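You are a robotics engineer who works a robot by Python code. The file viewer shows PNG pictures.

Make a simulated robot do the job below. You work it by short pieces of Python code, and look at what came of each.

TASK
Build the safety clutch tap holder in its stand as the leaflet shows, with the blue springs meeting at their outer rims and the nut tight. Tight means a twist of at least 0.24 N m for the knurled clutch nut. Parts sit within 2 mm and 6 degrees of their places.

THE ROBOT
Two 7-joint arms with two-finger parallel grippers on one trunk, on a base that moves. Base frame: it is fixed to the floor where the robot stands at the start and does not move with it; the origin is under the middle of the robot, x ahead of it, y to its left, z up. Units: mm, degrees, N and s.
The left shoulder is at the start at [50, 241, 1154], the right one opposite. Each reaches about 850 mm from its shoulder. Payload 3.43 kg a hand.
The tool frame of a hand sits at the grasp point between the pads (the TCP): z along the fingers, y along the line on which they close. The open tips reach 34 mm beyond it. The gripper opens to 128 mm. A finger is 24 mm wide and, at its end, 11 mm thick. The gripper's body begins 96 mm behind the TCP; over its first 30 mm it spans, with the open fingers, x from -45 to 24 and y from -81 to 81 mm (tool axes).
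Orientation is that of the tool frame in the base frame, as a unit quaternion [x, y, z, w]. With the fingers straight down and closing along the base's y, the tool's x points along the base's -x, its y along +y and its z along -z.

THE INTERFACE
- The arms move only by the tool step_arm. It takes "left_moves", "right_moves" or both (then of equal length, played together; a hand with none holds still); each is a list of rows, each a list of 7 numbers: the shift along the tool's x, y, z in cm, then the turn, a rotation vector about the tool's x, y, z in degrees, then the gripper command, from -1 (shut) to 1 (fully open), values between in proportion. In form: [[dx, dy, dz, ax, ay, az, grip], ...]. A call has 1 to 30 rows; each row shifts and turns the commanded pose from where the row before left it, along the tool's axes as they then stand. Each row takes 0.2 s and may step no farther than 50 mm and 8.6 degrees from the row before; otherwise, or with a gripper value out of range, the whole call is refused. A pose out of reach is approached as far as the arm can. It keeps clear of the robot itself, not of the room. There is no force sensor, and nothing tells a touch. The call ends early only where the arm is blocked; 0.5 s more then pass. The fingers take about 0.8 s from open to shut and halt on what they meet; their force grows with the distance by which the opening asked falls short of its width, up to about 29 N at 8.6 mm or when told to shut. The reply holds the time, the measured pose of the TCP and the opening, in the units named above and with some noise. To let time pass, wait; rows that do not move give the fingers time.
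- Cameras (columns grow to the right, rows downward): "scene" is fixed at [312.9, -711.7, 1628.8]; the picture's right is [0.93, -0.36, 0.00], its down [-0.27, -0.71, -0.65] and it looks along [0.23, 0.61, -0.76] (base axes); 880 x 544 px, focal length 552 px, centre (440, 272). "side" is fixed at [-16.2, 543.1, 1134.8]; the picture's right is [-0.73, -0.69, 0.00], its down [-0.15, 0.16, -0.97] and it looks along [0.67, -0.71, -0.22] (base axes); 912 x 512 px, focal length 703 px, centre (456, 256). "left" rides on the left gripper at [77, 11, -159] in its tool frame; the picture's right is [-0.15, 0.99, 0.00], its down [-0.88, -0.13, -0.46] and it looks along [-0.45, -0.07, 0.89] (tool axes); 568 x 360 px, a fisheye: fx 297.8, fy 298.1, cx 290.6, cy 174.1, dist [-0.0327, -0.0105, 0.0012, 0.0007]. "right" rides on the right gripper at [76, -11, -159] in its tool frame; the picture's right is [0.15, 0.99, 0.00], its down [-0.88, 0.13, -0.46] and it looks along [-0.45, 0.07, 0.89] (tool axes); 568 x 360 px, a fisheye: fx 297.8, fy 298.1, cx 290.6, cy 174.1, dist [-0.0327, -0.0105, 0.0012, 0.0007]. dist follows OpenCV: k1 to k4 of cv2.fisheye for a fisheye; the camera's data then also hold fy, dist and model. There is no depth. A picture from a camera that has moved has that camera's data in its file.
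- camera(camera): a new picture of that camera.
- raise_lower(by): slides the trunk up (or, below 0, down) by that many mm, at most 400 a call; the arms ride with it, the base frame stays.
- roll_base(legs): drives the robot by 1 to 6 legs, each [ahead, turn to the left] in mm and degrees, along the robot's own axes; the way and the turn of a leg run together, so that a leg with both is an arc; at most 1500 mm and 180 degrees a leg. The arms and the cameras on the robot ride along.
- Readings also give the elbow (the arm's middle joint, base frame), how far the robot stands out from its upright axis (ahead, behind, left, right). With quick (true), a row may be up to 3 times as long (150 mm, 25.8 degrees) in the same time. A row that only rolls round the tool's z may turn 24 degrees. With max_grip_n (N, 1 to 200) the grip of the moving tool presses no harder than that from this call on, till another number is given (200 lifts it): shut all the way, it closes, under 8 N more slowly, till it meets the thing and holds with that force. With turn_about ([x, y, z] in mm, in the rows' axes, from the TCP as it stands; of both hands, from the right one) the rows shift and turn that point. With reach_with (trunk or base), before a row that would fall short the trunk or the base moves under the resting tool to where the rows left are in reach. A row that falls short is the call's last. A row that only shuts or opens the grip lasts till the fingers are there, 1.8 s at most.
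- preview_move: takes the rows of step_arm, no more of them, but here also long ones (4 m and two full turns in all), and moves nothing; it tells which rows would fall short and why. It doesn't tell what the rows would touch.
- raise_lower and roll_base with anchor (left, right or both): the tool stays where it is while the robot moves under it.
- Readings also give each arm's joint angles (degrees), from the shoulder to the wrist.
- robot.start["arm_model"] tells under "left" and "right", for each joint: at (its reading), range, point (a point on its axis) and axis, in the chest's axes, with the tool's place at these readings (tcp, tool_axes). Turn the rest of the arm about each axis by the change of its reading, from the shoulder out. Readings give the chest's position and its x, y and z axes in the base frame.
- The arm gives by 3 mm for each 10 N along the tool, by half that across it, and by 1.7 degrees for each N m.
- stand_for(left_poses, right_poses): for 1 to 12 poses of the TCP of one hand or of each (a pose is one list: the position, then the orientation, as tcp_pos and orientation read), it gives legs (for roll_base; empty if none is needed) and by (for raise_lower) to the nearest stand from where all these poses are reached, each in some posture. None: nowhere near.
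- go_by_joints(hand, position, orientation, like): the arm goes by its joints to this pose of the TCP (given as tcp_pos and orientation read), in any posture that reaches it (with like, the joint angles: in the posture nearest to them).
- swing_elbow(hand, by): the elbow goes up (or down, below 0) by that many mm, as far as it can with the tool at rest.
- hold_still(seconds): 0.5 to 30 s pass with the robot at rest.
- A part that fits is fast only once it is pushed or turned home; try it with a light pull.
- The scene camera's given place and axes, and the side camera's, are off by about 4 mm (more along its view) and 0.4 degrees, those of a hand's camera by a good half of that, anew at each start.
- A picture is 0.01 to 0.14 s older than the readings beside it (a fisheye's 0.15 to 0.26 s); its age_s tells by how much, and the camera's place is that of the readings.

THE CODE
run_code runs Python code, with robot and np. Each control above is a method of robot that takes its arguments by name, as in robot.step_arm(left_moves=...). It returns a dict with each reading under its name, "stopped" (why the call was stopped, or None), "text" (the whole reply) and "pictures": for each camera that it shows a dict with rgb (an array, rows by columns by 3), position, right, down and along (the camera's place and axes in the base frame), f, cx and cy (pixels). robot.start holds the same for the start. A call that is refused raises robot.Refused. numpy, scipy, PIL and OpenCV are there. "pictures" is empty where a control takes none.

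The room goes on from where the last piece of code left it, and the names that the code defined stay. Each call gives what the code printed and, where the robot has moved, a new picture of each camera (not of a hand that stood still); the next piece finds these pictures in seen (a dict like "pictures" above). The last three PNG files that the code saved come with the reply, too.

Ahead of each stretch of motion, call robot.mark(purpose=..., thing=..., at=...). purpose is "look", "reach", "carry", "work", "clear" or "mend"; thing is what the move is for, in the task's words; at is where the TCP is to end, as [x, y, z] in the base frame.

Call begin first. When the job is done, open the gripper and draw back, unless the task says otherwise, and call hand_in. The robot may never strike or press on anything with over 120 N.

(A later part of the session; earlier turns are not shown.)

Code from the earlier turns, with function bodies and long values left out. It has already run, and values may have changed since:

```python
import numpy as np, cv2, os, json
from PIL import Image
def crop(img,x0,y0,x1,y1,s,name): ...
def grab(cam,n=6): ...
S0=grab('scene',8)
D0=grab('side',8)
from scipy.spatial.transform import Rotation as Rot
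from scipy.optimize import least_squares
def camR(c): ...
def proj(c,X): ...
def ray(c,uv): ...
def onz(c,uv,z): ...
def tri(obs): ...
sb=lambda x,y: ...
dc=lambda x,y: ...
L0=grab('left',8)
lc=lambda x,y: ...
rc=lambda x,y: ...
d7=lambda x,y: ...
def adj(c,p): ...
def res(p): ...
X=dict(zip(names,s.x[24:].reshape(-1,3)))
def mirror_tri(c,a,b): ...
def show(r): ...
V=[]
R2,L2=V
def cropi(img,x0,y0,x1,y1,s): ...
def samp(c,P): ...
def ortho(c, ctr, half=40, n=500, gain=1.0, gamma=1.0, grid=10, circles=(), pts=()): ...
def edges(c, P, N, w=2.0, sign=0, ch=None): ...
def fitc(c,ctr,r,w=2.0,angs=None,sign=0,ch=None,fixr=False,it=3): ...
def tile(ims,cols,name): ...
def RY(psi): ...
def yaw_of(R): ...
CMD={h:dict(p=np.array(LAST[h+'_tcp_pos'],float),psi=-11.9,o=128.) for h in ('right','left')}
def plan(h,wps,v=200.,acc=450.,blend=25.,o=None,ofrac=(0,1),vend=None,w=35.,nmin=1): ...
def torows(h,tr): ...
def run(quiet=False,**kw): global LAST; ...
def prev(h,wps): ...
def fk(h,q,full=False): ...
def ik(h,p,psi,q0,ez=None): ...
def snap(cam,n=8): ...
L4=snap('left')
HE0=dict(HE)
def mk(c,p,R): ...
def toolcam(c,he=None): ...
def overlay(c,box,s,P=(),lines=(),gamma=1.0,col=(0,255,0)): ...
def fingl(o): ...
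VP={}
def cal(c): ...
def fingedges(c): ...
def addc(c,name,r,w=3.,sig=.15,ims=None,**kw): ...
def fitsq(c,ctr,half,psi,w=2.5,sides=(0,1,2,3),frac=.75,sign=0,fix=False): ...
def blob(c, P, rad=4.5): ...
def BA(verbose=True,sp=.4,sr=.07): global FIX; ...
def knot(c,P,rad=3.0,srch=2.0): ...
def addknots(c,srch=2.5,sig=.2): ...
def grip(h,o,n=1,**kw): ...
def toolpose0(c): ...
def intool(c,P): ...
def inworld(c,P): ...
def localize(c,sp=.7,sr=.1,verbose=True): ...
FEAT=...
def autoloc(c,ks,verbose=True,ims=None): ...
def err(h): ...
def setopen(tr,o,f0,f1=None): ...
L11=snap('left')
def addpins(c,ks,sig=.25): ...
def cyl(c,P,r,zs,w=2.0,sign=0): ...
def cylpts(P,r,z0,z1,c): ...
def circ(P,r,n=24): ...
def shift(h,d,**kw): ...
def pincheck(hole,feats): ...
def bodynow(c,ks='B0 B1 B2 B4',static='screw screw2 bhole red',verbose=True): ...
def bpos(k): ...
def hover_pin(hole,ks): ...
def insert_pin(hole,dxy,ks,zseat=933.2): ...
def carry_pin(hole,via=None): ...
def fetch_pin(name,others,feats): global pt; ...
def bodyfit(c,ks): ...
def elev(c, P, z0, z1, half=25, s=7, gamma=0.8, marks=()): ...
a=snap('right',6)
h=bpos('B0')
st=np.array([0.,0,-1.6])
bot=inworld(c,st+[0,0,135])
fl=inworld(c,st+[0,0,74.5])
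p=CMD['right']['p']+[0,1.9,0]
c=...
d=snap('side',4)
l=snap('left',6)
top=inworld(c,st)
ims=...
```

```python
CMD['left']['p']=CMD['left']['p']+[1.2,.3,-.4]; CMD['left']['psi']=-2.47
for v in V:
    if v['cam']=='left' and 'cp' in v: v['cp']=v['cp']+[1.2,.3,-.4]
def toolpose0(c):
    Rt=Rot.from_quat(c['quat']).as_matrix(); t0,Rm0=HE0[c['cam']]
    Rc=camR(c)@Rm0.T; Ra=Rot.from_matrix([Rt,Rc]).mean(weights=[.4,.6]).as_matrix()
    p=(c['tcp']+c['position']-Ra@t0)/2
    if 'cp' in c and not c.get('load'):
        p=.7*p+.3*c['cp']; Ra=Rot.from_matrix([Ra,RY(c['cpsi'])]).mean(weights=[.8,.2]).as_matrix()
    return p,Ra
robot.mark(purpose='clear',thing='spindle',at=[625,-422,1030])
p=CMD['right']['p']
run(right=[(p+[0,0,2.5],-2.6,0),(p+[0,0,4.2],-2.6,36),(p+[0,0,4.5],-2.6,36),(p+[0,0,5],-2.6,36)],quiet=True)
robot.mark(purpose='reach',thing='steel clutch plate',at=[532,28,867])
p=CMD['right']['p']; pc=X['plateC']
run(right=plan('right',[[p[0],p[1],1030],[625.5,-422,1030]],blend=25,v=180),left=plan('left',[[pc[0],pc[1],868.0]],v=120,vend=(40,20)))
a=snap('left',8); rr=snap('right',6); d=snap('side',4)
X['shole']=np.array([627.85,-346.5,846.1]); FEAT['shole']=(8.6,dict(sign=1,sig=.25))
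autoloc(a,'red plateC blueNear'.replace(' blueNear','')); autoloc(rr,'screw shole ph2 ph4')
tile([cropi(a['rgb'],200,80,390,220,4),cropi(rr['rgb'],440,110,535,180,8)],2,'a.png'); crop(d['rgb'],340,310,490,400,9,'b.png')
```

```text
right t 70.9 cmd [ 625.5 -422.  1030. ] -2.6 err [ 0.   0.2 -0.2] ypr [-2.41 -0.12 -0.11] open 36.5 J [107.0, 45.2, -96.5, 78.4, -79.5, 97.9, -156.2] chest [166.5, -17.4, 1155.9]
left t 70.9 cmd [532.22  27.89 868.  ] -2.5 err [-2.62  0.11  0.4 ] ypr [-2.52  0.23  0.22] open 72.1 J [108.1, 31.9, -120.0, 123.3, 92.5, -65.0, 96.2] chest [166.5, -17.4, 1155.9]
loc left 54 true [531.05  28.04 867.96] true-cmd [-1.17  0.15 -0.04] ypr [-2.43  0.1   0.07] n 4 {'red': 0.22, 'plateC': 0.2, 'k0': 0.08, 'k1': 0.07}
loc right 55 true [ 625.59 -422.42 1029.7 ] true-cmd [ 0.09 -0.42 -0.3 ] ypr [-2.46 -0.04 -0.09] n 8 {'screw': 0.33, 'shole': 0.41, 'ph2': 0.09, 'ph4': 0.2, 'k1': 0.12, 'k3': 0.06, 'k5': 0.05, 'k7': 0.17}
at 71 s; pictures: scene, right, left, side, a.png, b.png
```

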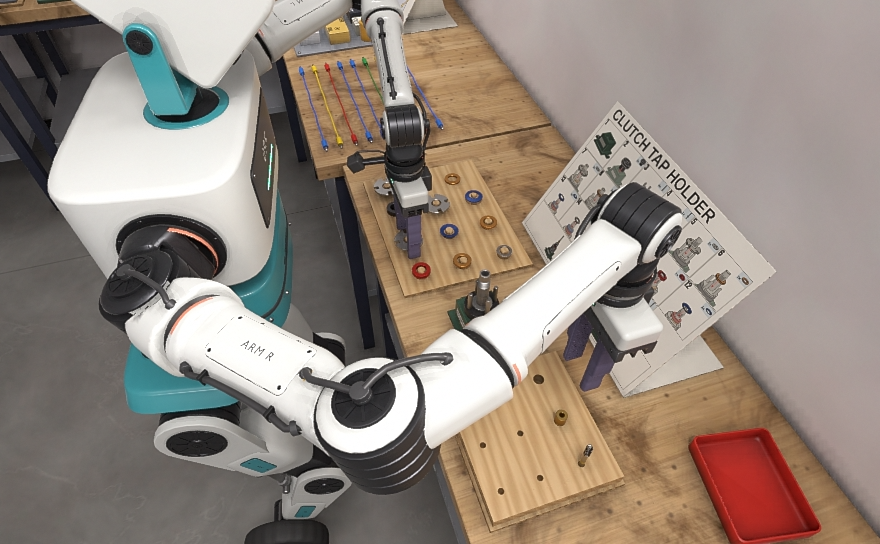

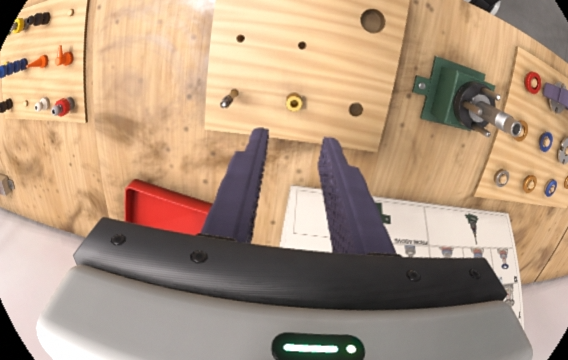

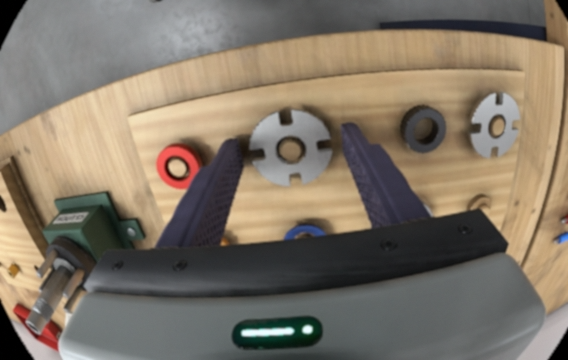

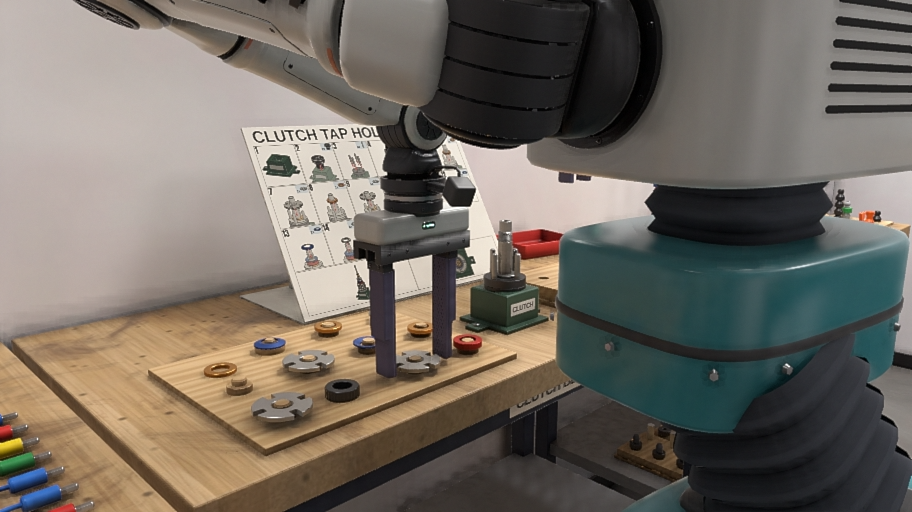

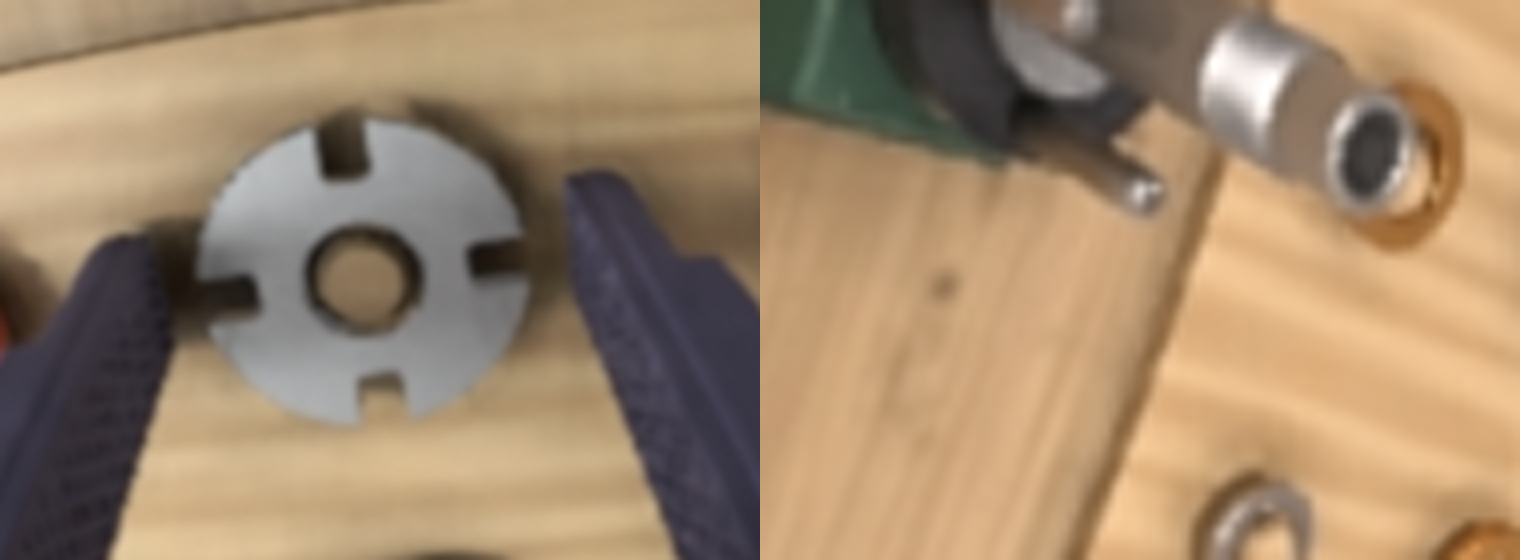

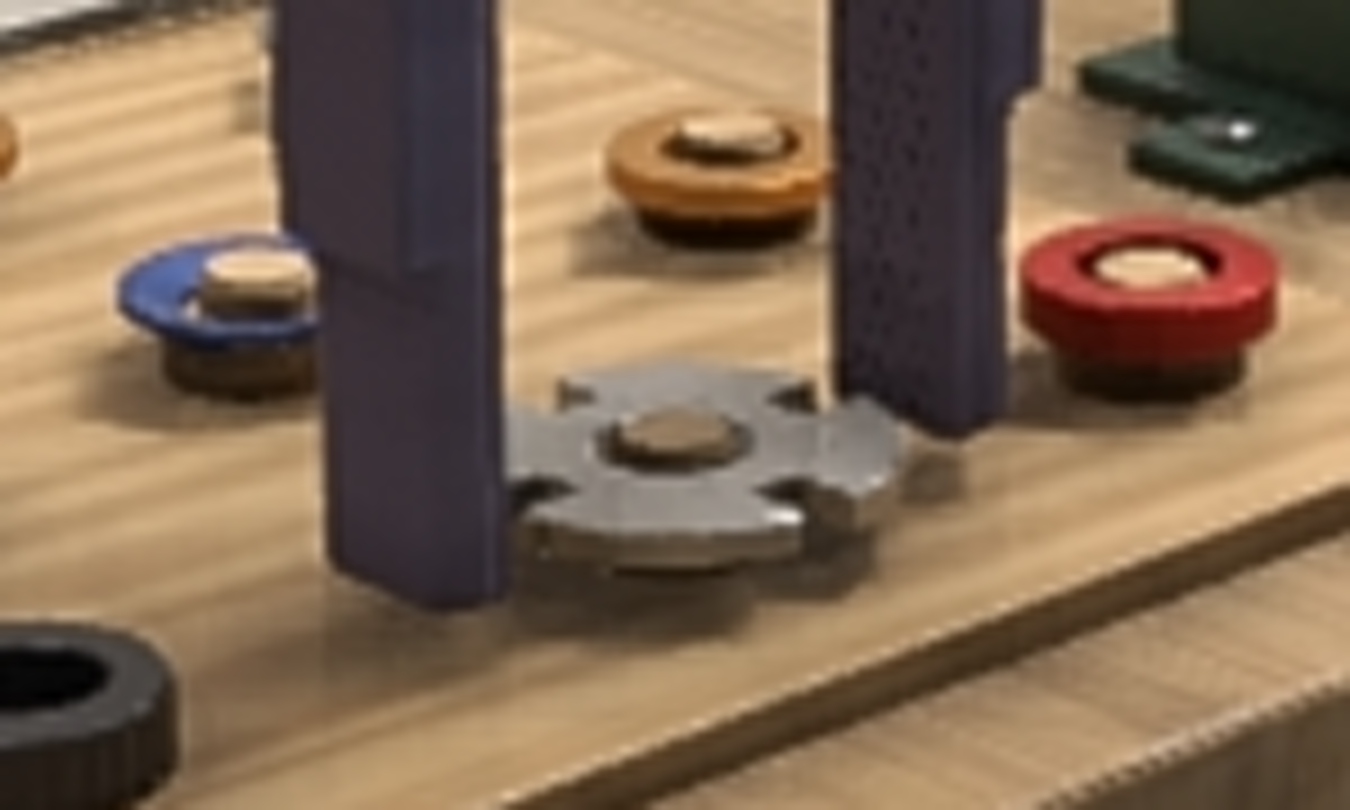

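```python
def fitplate(c,ctr,psi,notches=(0,1,2,3),outer=True,skip=12,show=None):
    ctr=np.array(ctr,float); ch=(-1,0,1.6)
    for it in range(3):
        w=2.2 if it==0 else 1.0; E=[];K=[]
        view=np.degrees(np.arctan2(*(ctr-c['position'])[[1,0]]))
        if outer:
            a=np.array([x for x in np.arange(0,360,4.) if abs((x+45)%90-45)>skip+1 and np.cos(np.radians(x+psi-view))>-.25])
            ar=np.radians(a+psi); N=np.stack([np.cos(ar),np.sin(ar),0*ar],-1); t,g=edges(c,ctr+29*N,N,w,0)
            for n,tt,gg in zip(N,t,g):
                if gg>8: E.append(ctr+(29+tt)*n); K.append((0,0,0))
        for k in notches:
            a=np.radians(psi+90*k); n=np.array([np.cos(a),np.sin(a),0]); tg=np.array([-n[1],n[0],0])
            for sg in (-1,1):
                P=ctr+np.linspace(20.5,26,6)[:,None]*n+sg*4.3*tg; t,g=edges(c,P,np.tile(sg*tg,(6,1)),w,1)
                for p,tt,gg in zip(P,t,g):
                    if gg>5: E.append(p+tt*sg*tg); K.append((1,k,sg))
            P=ctr+18.2*n+np.linspace(-2,2,4)[:,None]*tg; t,g=edges(c,P,np.tile(-n,(4,1)),w,1)
            for p,tt,gg in zip(P,t,g):
                if gg>5: E.append(p-tt*n); K.append((2,k,0))
        E=np.array(E);K=np.array(K)
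        def f(p):
            d=E[:,:2]-p[:2]; a=np.radians(p[2]+90*K[:,1]); rad=d[:,0]*np.cos(a)+d[:,1]*np.sin(a); tan=-d[:,0]*np.sin(a)+d[:,1]*np.cos(a)
            return np.r_[np.where(K[:,0]==0,np.hypot(*d.T)-p[3],np.where(K[:,0]==1,tan*K[:,2]-p[4],rad-p[5])),(p[3]-29)*.5,(p[4]-4.3)*.3,(p[5]-18.2)*.3]
        s=least_squares(f,[ctr[0],ctr[1],psi,29,4.3,18.2],loss='cauchy',f_scale=.25); ctr[:2]=s.x[:2]; psi=s.x[2]
    if show is not None: show.append(ortho(c,ctr,36,500,gamma=.8,pts=E[:,:2]))
    return ctr,psi,s.x[3:]
ims=[]; f=fitplate(cal(a),[pc[0],pc[1],839.3],-2.4,show=ims); print(f,intool(a,f[0]))
print(fitplate(cal(L11),[pc[0],pc[1],839.3],-2.4),fitplate(cal(V[17]),[pc[0],pc[1],839.3],-2.4),fitplate(cal(S0),[pc[0],pc[1],839.3],-2.4))
def fingpts(c,o=None):
    o=o or c['open']; L=[]
    for sg in (-1,1):
        y=sg*(o/2+.6); y2=sg*(o/2+11)
        L+=[((11.7,y,34),(-11.7,y,34)),((11.7,y,34),(11.7,y2,34)),((11.7,y2,34),(-11.7,y2,34)),((11.7,y,34),(11.7,y,10)),((-11.7,y,34),(-11.7,y,10))]
    return [(inworld(c,p),inworld(c,q)) for p,q in L]
Image.fromarray(overlay(cal(d),(365,335,465,390),14,circ(f[0],29,60)+circ(f[0]-[0,0,5],29,60),fingpts(a),gamma=.8)).save('a.png')
sc=snap('scene',4)
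tile(ims+[ortho(cal(rr),[588.8,-199.6,961],18,500,grid=5),ortho(cal(sc),[588.8,-199.6,961],18,500,grid=5)],3,'b.png')
ob=[]
for cc in (rr,sc):
    g=fitc(cal(cc),[588.8,-199.6,961],6.1,2.0,sign=1,fixr=True); print(g[:3]); ob.append((cal(cc),proj(cal(cc),g[0])))
print(cyl(cal(d),[588.8,-199.6,961],8.2,[950,953,956,958]))
```

```text
(array([531.99,  27.92, 839.3 ]), np.float64(-2.214871443215929), array([28.53,  4.19, 18.31])) [-1.   -0.11 28.65]
(array([532.35,  28.22, 839.3 ]), np.float64(-2.250246484482112), array([28.41,  4.02, 18.48])) (array([531.62,  28.35, 839.3 ]), np.float64(-2.0783657959650084), array([28.96,  4.41, 18.21])) (array([532.42,  28.62, 839.3 ]), np.float64(-2.2678948233313982), array([28.72,  4.3 , 18.41]))
(array([ 588.85, -198.06,  961.  ]), 6.1, np.float64(0.29804088261291256))
(array([ 589.61, -199.35,  961.  ]), 6.1, np.float64(0.35152202229597407))
(array([0.78, 0.63, 0.  ]), array([-0.02,  0.02,  0.07,  0.07]), array([17.45, 17.45, 17.45, 17.35]))
at 71 s; pictures: a.png, b.png
```

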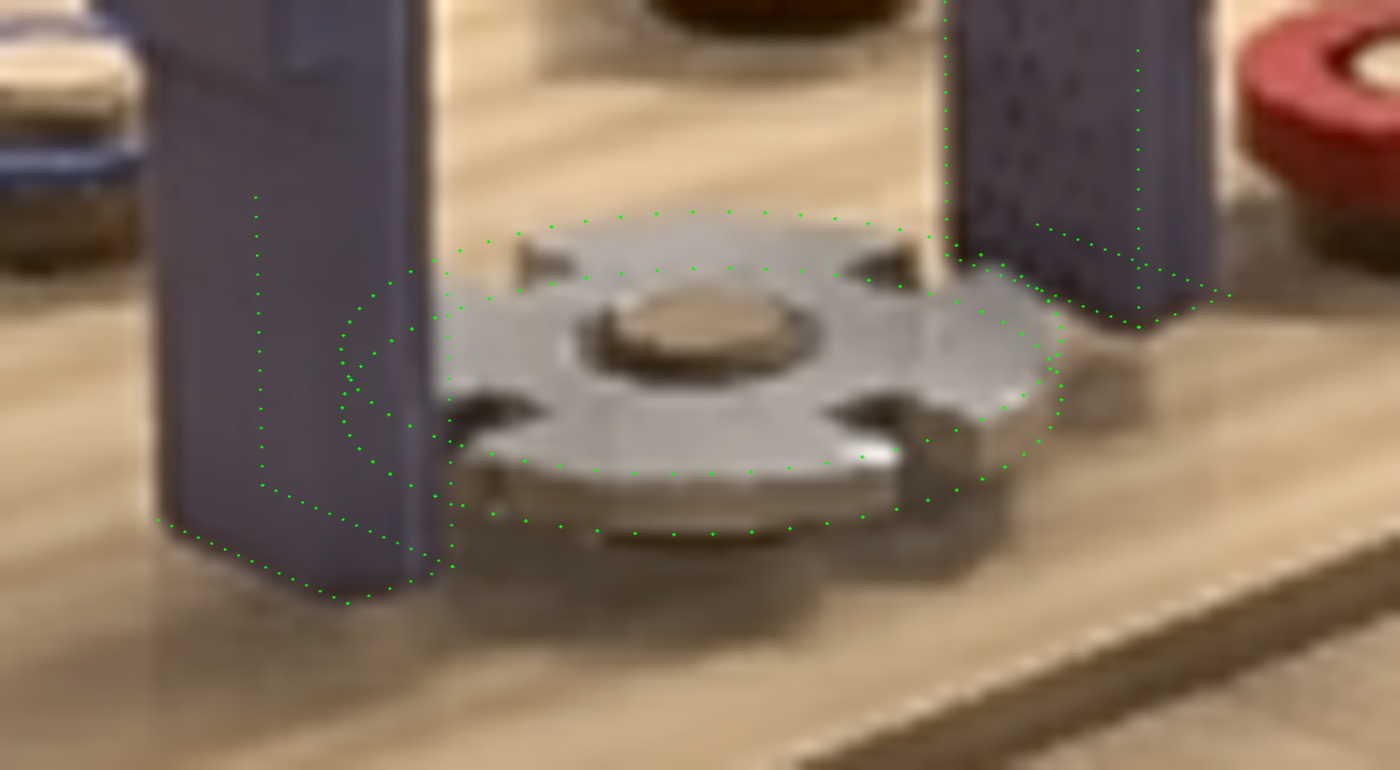

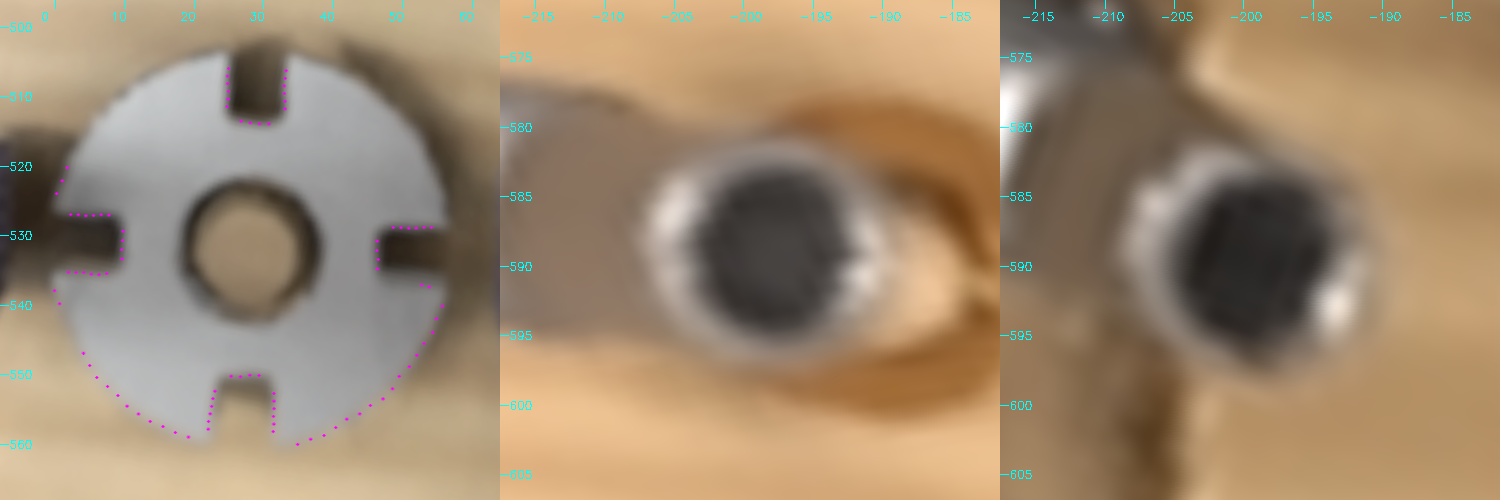

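```python
SP=np.array([589.0,-199.4,961.6])
grip('left',0)
b=snap('left',6); b['load']=True; autoloc(b,'red plateC'); f=fitplate(cal(b),[pc[0],pc[1],839.3],-2.3); ht=intool(b,f[0]); print(f,'in tool',ht)
def carry_ring(ht,thick,gap=4,psi=None,what='',zend=None,lift=25):
    c=CMD['left']['p']; psi=CMD['left']['psi'] if psi is None else psi
    t=SP+[0,0,gap+thick]-RY(psi)@ht
    robot.mark(purpose='carry',thing=what,at=[round(t[0]),round(t[1]),round(zend or t[2])])
    u=(t-c)[:2]; L=np.linalg.norm(u); u/=L; m=t[:2]-u*min(85,L*.55)
    run(left=plan('left',[[c[0],c[1],c[2]+lift+20],[m[0],m[1],t[2]+14,psi],[t[0],t[1],t[2]+14,psi],[t[0],t[1],t[2],psi]],blend=[20,35,12],v=220,vend=(40,8)))
carry_ring(ht,5,what='steel clutch plate',zend=921)
RR=rr
def look_all(feats='screw screw2 red'):
    global c,rr,d,sc
    c=snap('left',6); autoloc(c,feats); rr=snap('right',5); VP[rr['id']]=VP[RR['id']]; autoloc(rr,'screw shole ph2 ph4',False); d=snap('side',3); sc=snap('scene',3)
def views(P,ctr,half=45,n=420,name='a.png',gamma=.75):
    ims=[]
    for v in (c,rr,d,sc):
        cc=cal(v); u=proj(cc,ctr); k=np.linalg.norm(np.array(ctr)-cc['position'])/cc['f']; hp=int(half/k); s=n/2/hp; u=np.round(u).astype(int)
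        H_,W_=cc['rgb'].shape[:2]; u=np.clip(u,hp,[W_-hp,H_-hp])
        im=overlay(cc,(u[0]-hp,u[1]-hp,u[0]+hp,u[1]+hp),s,P,gamma=gamma); ims.append(cv2.resize(im,(n,n)))
    tile(ims,4 if n<=420 else 2,name)
look_all()
P0=inworld(c,ht); ims=[]; f=fitplate(cal(c),P0,-2.3,notches=(0,2),show=ims); print(P0,f); print('right',fitplate(cal(rr),P0,-2.3,notches=(0,2)))
views(circ(P0,29,48)+circ(P0,10.4)+circ(SP,6.1),P0,n=700)
```

```text
left t 72.1 cmd [532.22  27.89 868.  ] -2.5 err [-2.52  0.21  0.3 ] ypr [-2.52  0.23  0.11] open 56.3 J [108.1, 31.9, -120.0, 123.3, 92.5, -65.0, 96.2] chest [166.5, -17.4, 1155.9]
loc left 56 true [531.09  28.21 867.89] true-cmd [-1.13  0.32 -0.11] ypr [-2.42  0.12  0.05] n 4 {'red': 0.23, 'plateC': 0.14, 'k0': 0.1, 'k1': 0.07}
(array([532.12,  28.33, 839.3 ]), np.float64(-2.3141734081985095), array([28.63,  4.21, 18.35])) in tool [-1.08  0.14 28.59]
left t 74.8 cmd [ 587.91 -199.49  999.19] -2.5 err [ 0.19 -0.51  1.81] ypr [-2.52  0.23  0.11] open 56.3 J [110.9, -6.4, -103.2, 68.8, 115.1, -83.9, 80.9] chest [166.5, -17.4, 1156.0]
loc left 57 true [ 588.43 -199.07 1000.9 ] true-cmd [0.52 0.43 1.71] ypr [-2.47  0.08  0.07] n 8 {'screw': 0.01, 'screw2': 0.15, 'red': 0.04, 'k0': 0.02, 'k1': 0.12, 'k6': 0.01, 'k7': 0.12, 'k8': 0.17}
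[ 589.48 -198.94  972.31] (array([ 589.49, -198.98,  972.31]), np.float64(-2.48093913658004), array([28.51,  4.35, 18.26]))
right (array([ 589.38, -199.68,  972.31]), np.float64(-2.090178150186213), array([28.53,  4.5 , 18.16]))
at 75 s; pictures: scene, left, side, a.png
```

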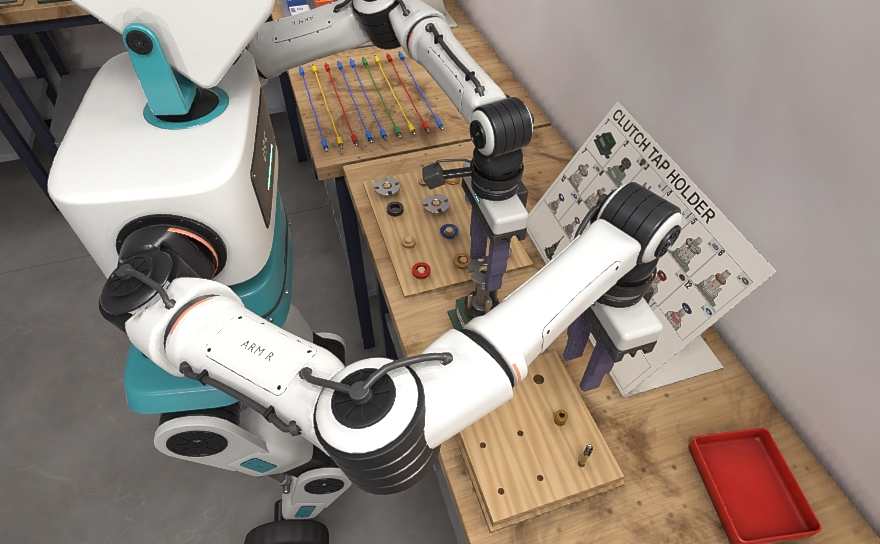

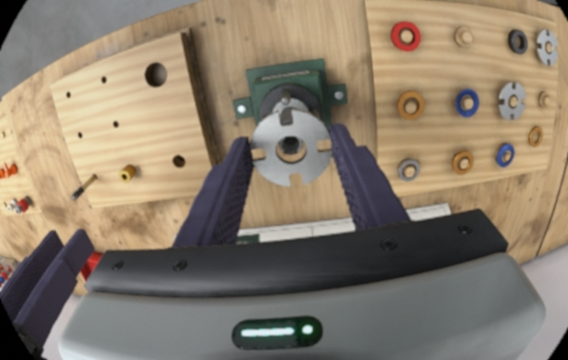

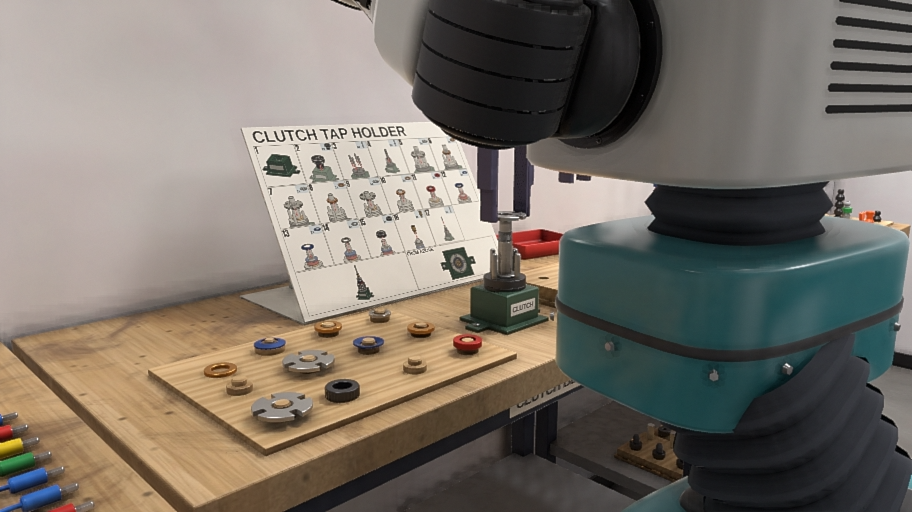

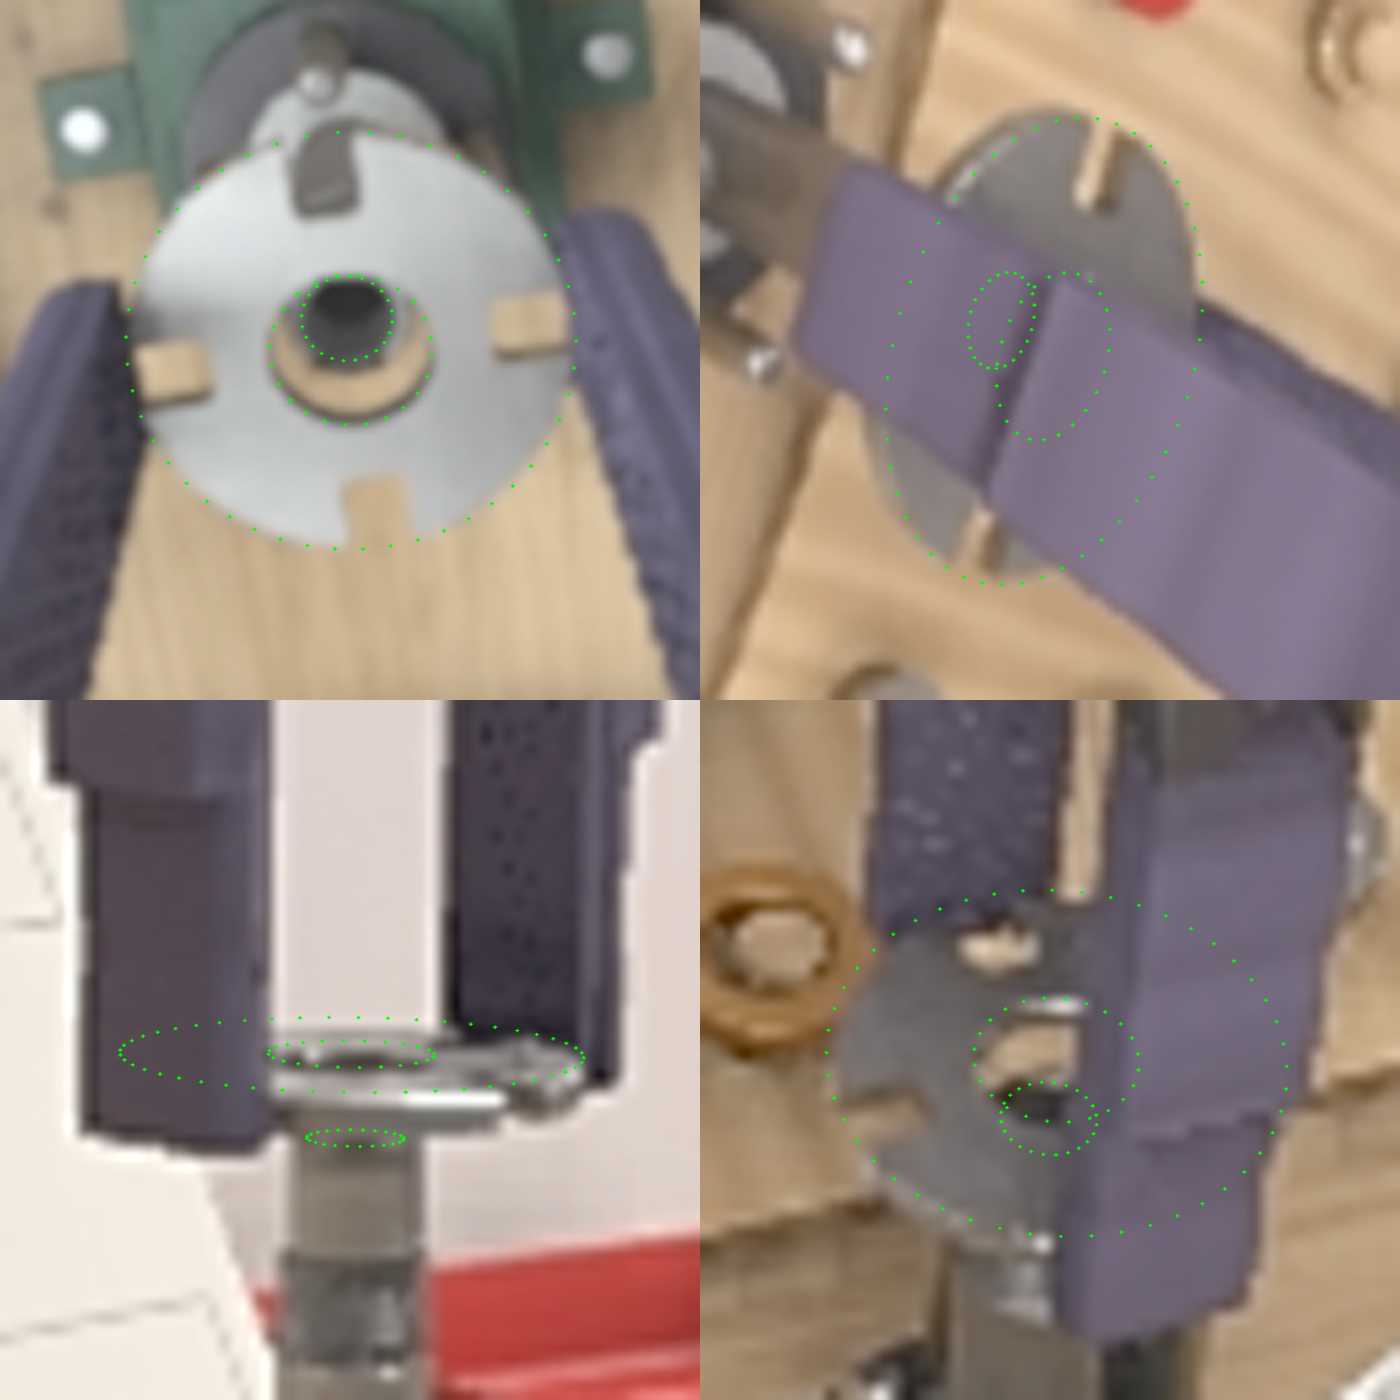

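```python
def lag(c): return VP[c['id']][0]-c['cp']
robot.mark(purpose='work',thing='steel clutch plate',at=[588,-200,921])
p=CMD['left']['p']+[-.2,-.3,0]
run(left=plan('left',[[p[0],p[1],973.5]],v=35))
c=snap('left',6); c['load']=True; autoloc(c,'screw screw2 red'); P0=inworld(c,ht); f=fitplate(cal(c),P0,-2.3,notches=(1,2,3)); print(P0,f)
if lag(c)[2]<3.5 and np.linalg.norm(f[0]-P0)<.7:
    run(left=plan('left',[[p[0],p[1],954.5]],v=40))
look_all(); P0=inworld(c,ht); f=fitplate(cal(c),P0,-2.3,notches=(1,2,3)); print(P0,f)
views(circ(P0,29,48)+circ(SP,6.1)+sum([circ(bpos(k)+[0,0,34],3.5,12) for k in ('B1','B2','B3','B4')],[]),P0,n=700)
```

```text
left t 76.1 cmd [ 587.71 -199.79  973.5 ] -2.5 err [-0.71 -0.31  1.2 ] ypr [-2.52  0.12  0.11] open 56.3 J [108.5, -6.5, -104.4, 70.2, 113.1, -81.5, 82.0] chest [166.5, -17.4, 1156.0]
loc left 59 true [ 587.08 -199.71  976.67] true-cmd [-0.63  0.08  3.17] ypr [-2.45  0.08  0.12] n 8 {'screw': 0.03, 'screw2': 0.15, 'red': 0.07, 'k0': 0.08, 'k1': 0.11, 'k6': 0.18, 'k7': 0.2, 'k8': 0.17}
[ 588.14 -199.56  948.08] (array([ 588.24, -199.6 ,  948.08]), np.float64(-2.330803279207666), array([28.44,  4.36, 18.23]))
left t 77.2 cmd [ 587.71 -199.79  954.5 ] -2.5 err [0.59 0.09 0.3 ] ypr [-2.52  0.23  0.22] open 56.3 J [106.5, -6.6, -105.5, 70.5, 111.6, -79.9, 82.3] chest [166.4, -17.4, 1156.0]
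loc left 60 true [ 588.01 -199.59  955.8 ] true-cmd [0.3  0.21 1.3 ] ypr [-2.4   0.08  0.14] n 8 {'screw': 0.03, 'screw2': 0.16, 'red': 0.02, 'k0': 0.03, 'k1': 0.02, 'k6': 0.1, 'k7': 0.25, 'k8': 0.09}
[ 589.06 -199.42  927.21] (array([ 589.13, -199.4 ,  927.21]), np.float64(-2.1203519057278437), array([28.5 ,  4.27, 18.18]))
at 77 s; pictures: scene, left, side, a.png
```

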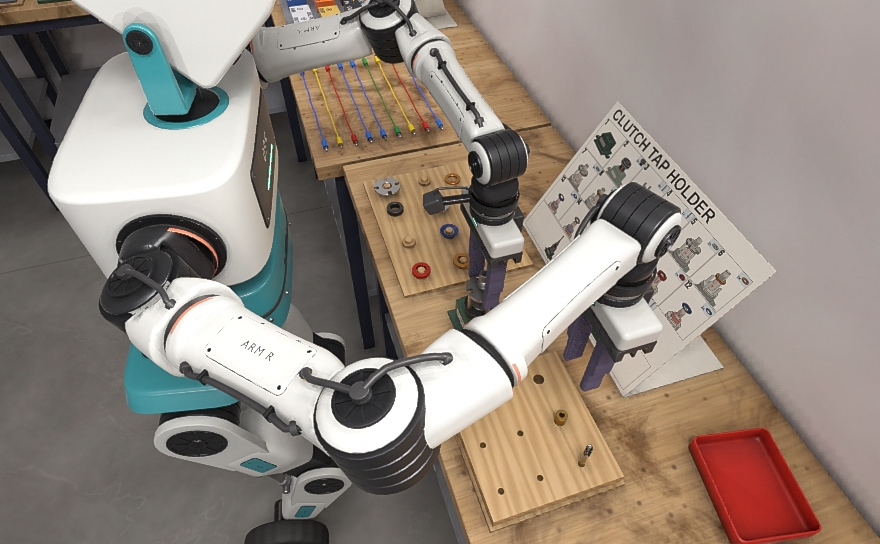

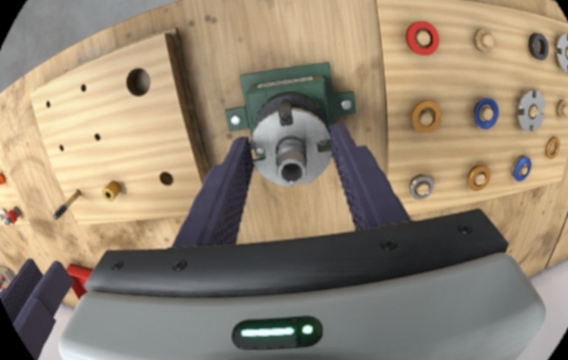

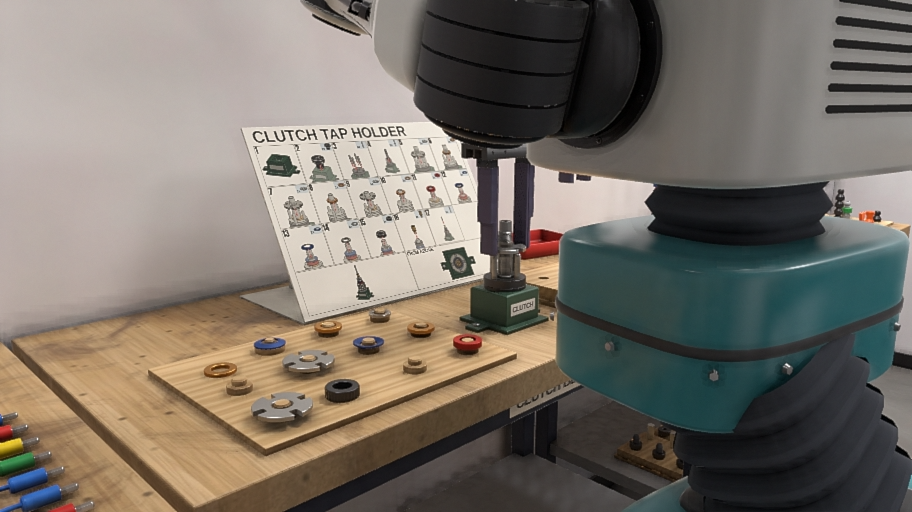

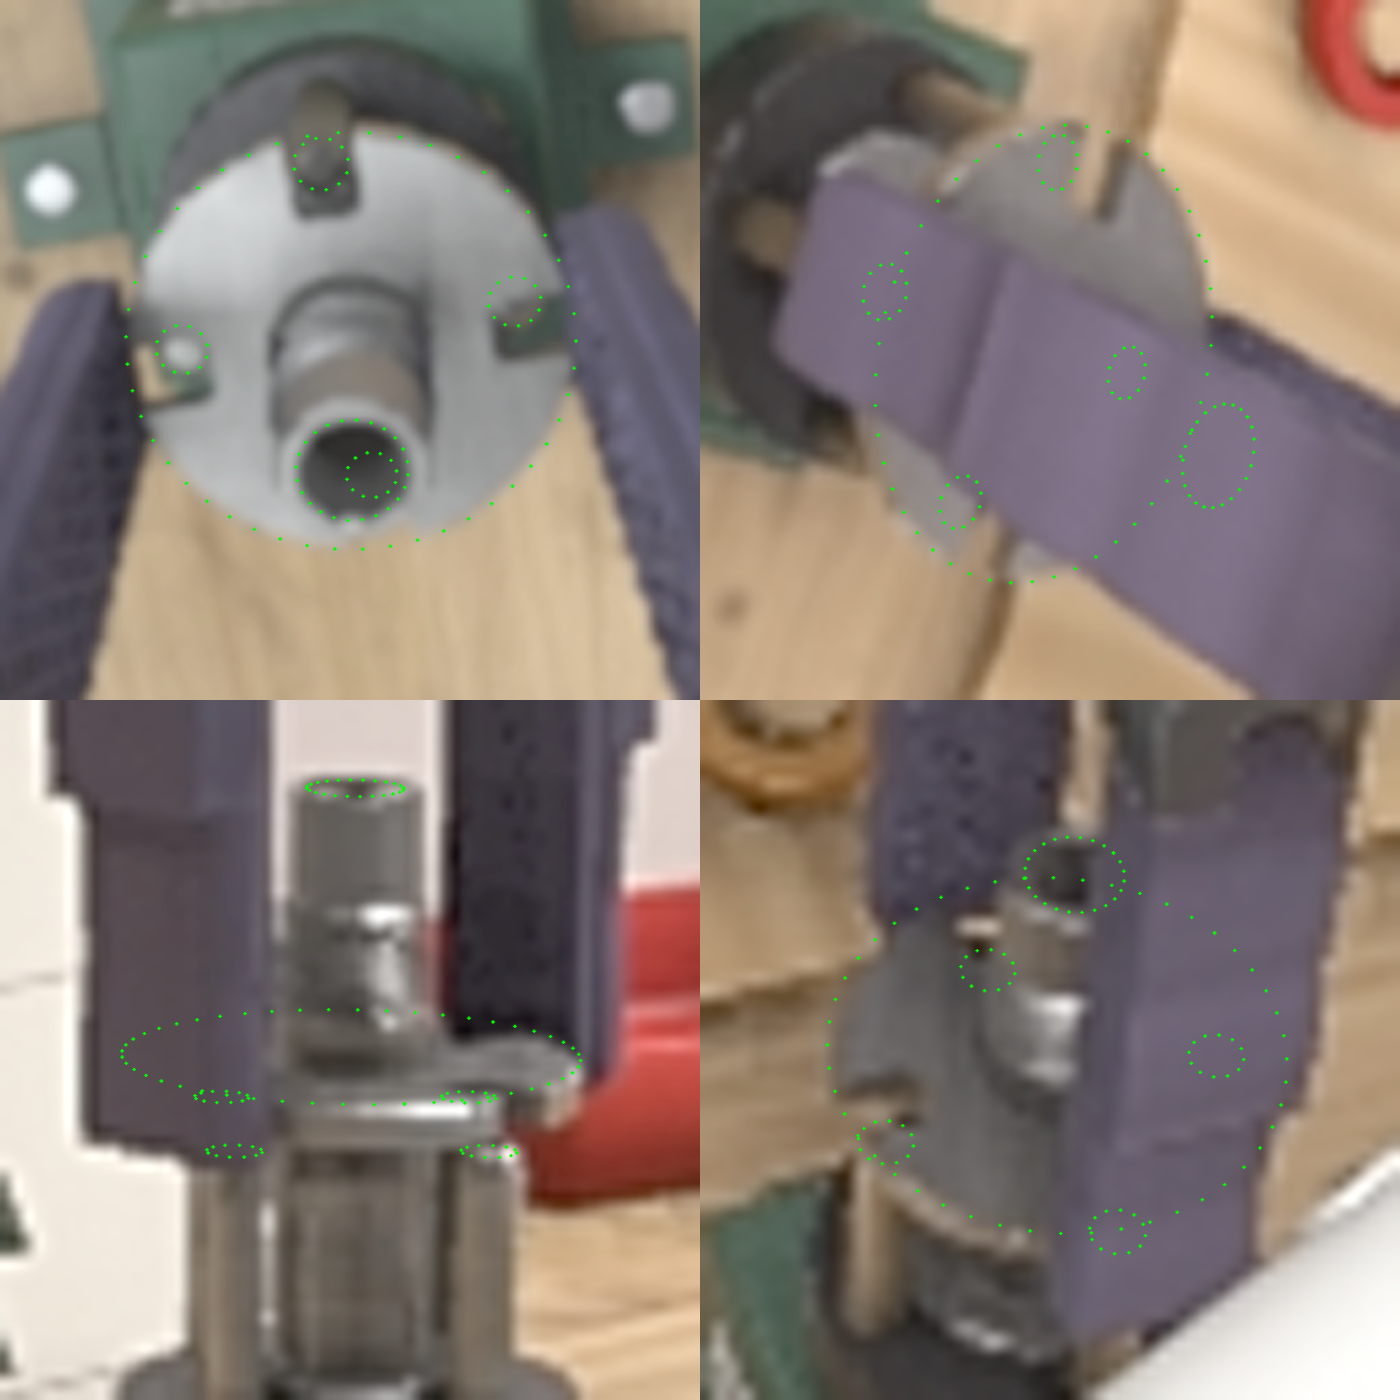

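```python
p=CMD['left']['p']+[-.3,-.5,0]
run(left=plan('left',[[p[0],p[1],p[2]-1.5],[p[0],p[1],944]],v=25,blend=1.5))
c=snap('left',6); c['load']=True; autoloc(c,'screw screw2 red'); P0=inworld(c,ht); f=fitplate(cal(c),P0,-2.3,notches=()); print(P0,f)
if lag(c)[2]<3.5 and np.linalg.norm(f[0]-P0)<.8:
    run(left=plan('left',[[p[0],p[1],918.5]],v=40,vend=(20,5)))
look_all(); P0=inworld(c,ht); f=fitplate(cal(c),P0,-2.3,notches=()); print(P0,f)
views(circ(P0,29,48)+circ(SP,6.1)+sum([circ(bpos(k)+[0,0,34],3.5,12) for k in ('B1','B2','B3','B4')],[]),P0+[0,0,15],n=700)
```

```text
left t 78.0 cmd [ 587.41 -200.29  944.  ] -2.5 err [ 0.39 -0.41  1.  ] ypr [-2.52  0.23  0.22] open 56.3 J [106.3, -7.1, -107.0, 70.5, 112.1, -78.4, 82.3] chest [167.0, -17.8, 1154.2]
loc left 62 true [ 587.7 -200.8  948. ] true-cmd [ 0.29 -0.51  4.  ] ypr [-2.42  0.16  0.14] n 8 {'screw': 0.08, 'screw2': 0.1, 'red': 0.17, 'k0': 0.0, 'k1': 0.07, 'k6': 0.17, 'k7': 0.15, 'k8': 0.09}
[ 588.71 -200.64  919.4 ] (array([ 588.85, -200.56,  919.4 ]), np.float64(-2.9076682738546427), array([28.41,  4.3 , 18.2 ]))
loc left 63 true [ 587.62 -200.74  947.99] true-cmd [ 0.21 -0.45  3.99] ypr [-2.42  0.12  0.11] n 8 {'screw': 0.07, 'screw2': 0.06, 'red': 0.2, 'k0': 0.02, 'k1': 0.08, 'k6': 0.17, 'k7': 0.13, 'k8': 0.1}
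[ 588.65 -200.59  919.4 ] (array([ 588.62, -200.49,  919.4 ]), np.float64(-0.9626105718456115), array([28.51,  4.3 , 18.2 ]))
at 78 s; pictures: scene, left, side, a.png
```

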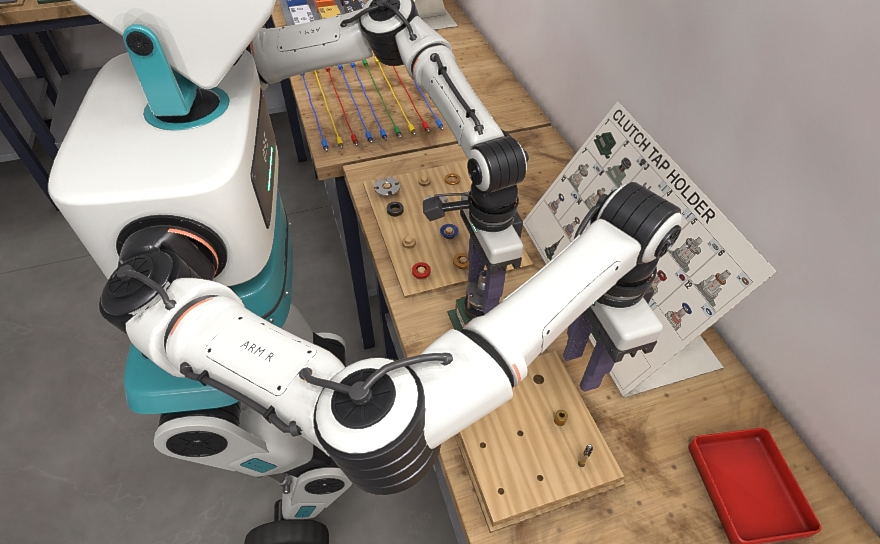

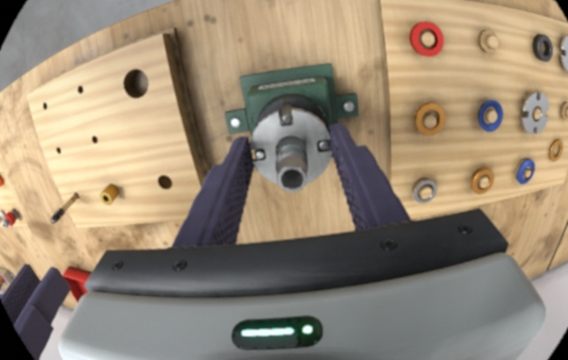

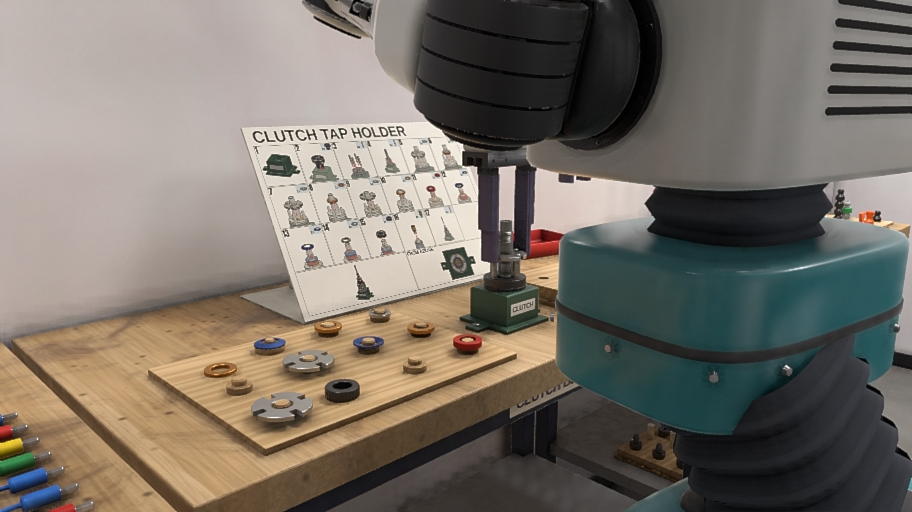

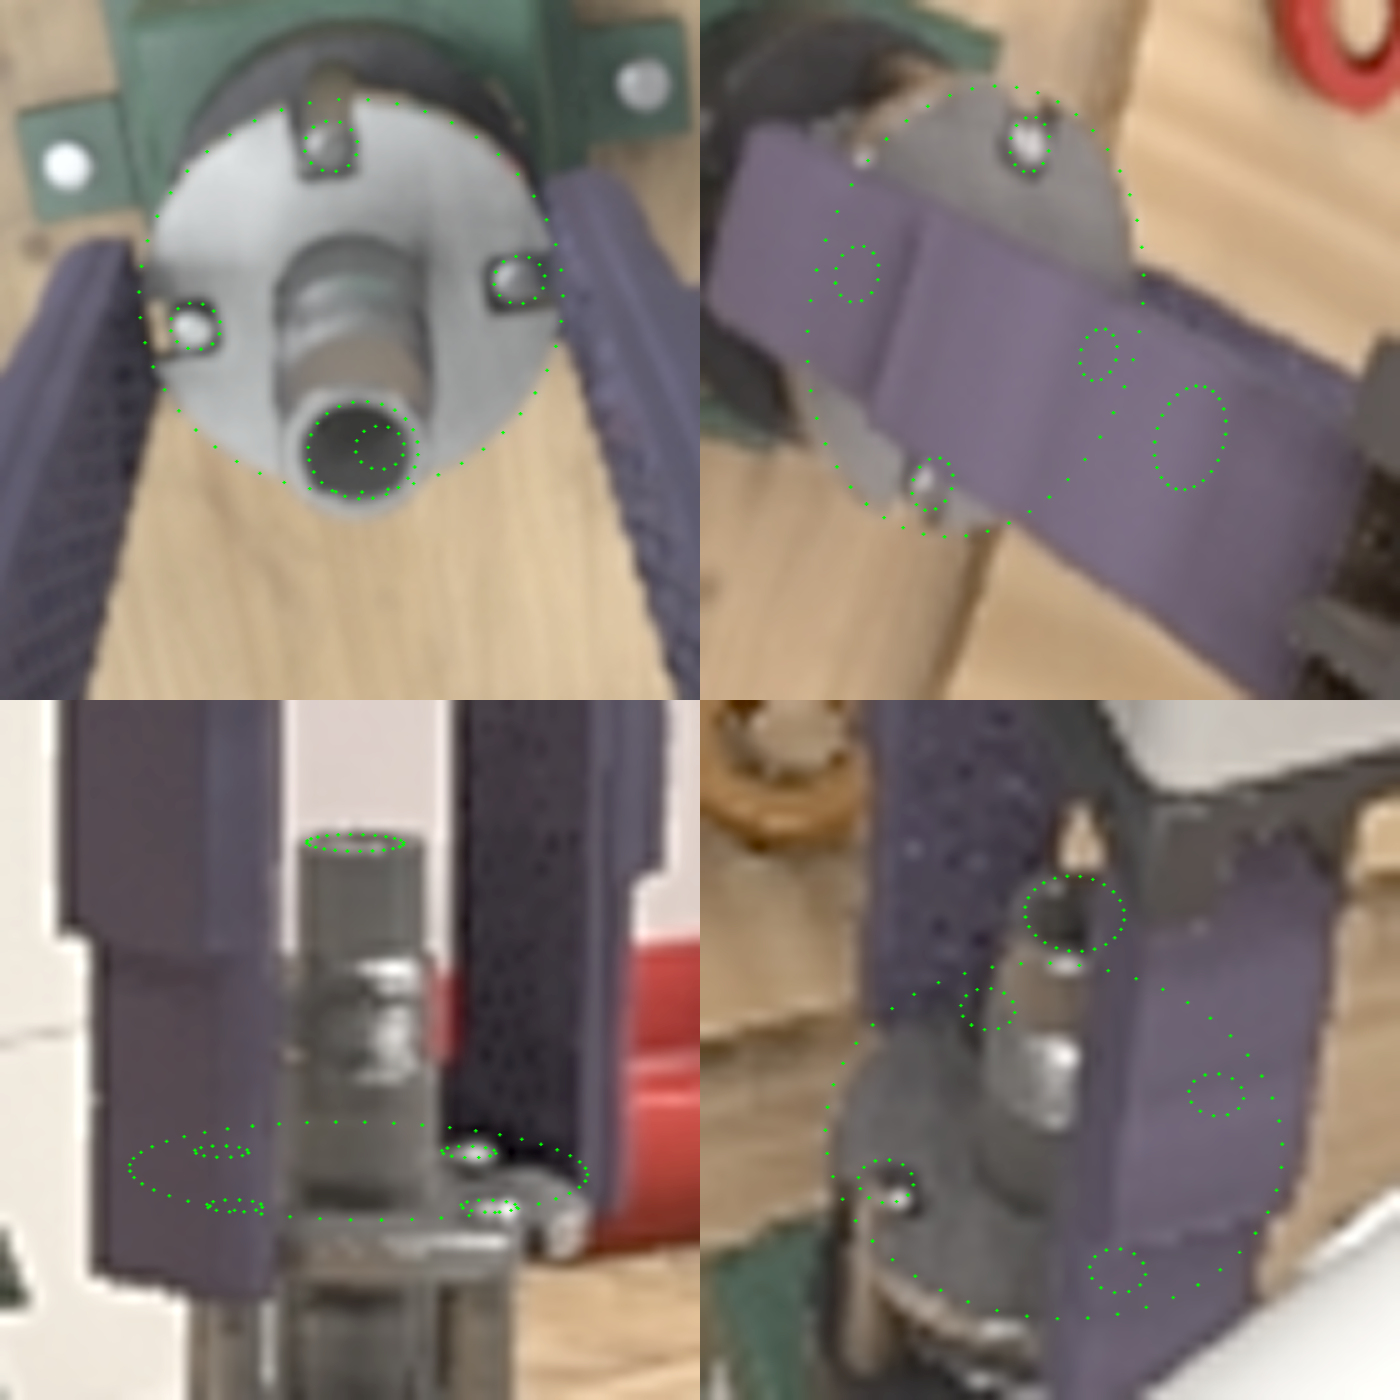

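```python
p=CMD['left']['p']
run(left=plan('left',[[p[0],p[1]+.2,918.0]],v=40,vend=(20,5)))
c=snap('left',6); c['load']=True; LF='screw screw2 red brC plateB bhole shole'
autoloc(c,LF); d=snap('side',4); rr=snap('right',5); VP[rr['id']]=VP[RR['id']]; autoloc(rr,'screw shole ph2 ph4',False)
P0=inworld(c,ht); f=fitplate(cal(c),P0,-2.3,notches=()); print(P0,f)
ims=[]
for k in LF.split(): addc(c,k,FEAT[k][0],1.5,ims=ims,**FEAT[k][1])
tile(ims,7,'a.png')
tile([elev(cal(d),SP,860,975,s=8,half=45),elev(cal(rr),SP,860,975,s=8,half=45)],2,'b.png')
```

```text
left t 79.3 cmd [ 587.41 -200.09  918.  ] -2.5 err [-0.21  0.19  4.5 ] ypr [-2.52 -0.   -0.11] open 56.3 J [103.9, -7.1, -108.1, 71.1, 110.1, -76.3, 83.0] chest [166.6, -15.8, 1154.0]
loc left 65 true [ 586.73 -200.    922.34] true-cmd [-0.68  0.1   4.34] ypr [-2.44 -0.01 -0.01] n 12 {'screw': 0.21, 'screw2': 0.29, 'red': 0.2, 'brC': 0.14, 'plateB': 0.15, 'bhole': 0.08, 'shole': 0.09, 'k0': 0.03, 'k1': 0.1, 'k6': 0.14, 'k7': 0.13, 'k8': 0.18}
[ 587.82 -199.91  893.75] (array([ 587.71, -199.84,  893.75]), np.float64(-1.4473972425865163), array([28.72,  4.3 , 18.2 ]))
at 79 s; pictures: scene, left, side, a.png, b.png
```

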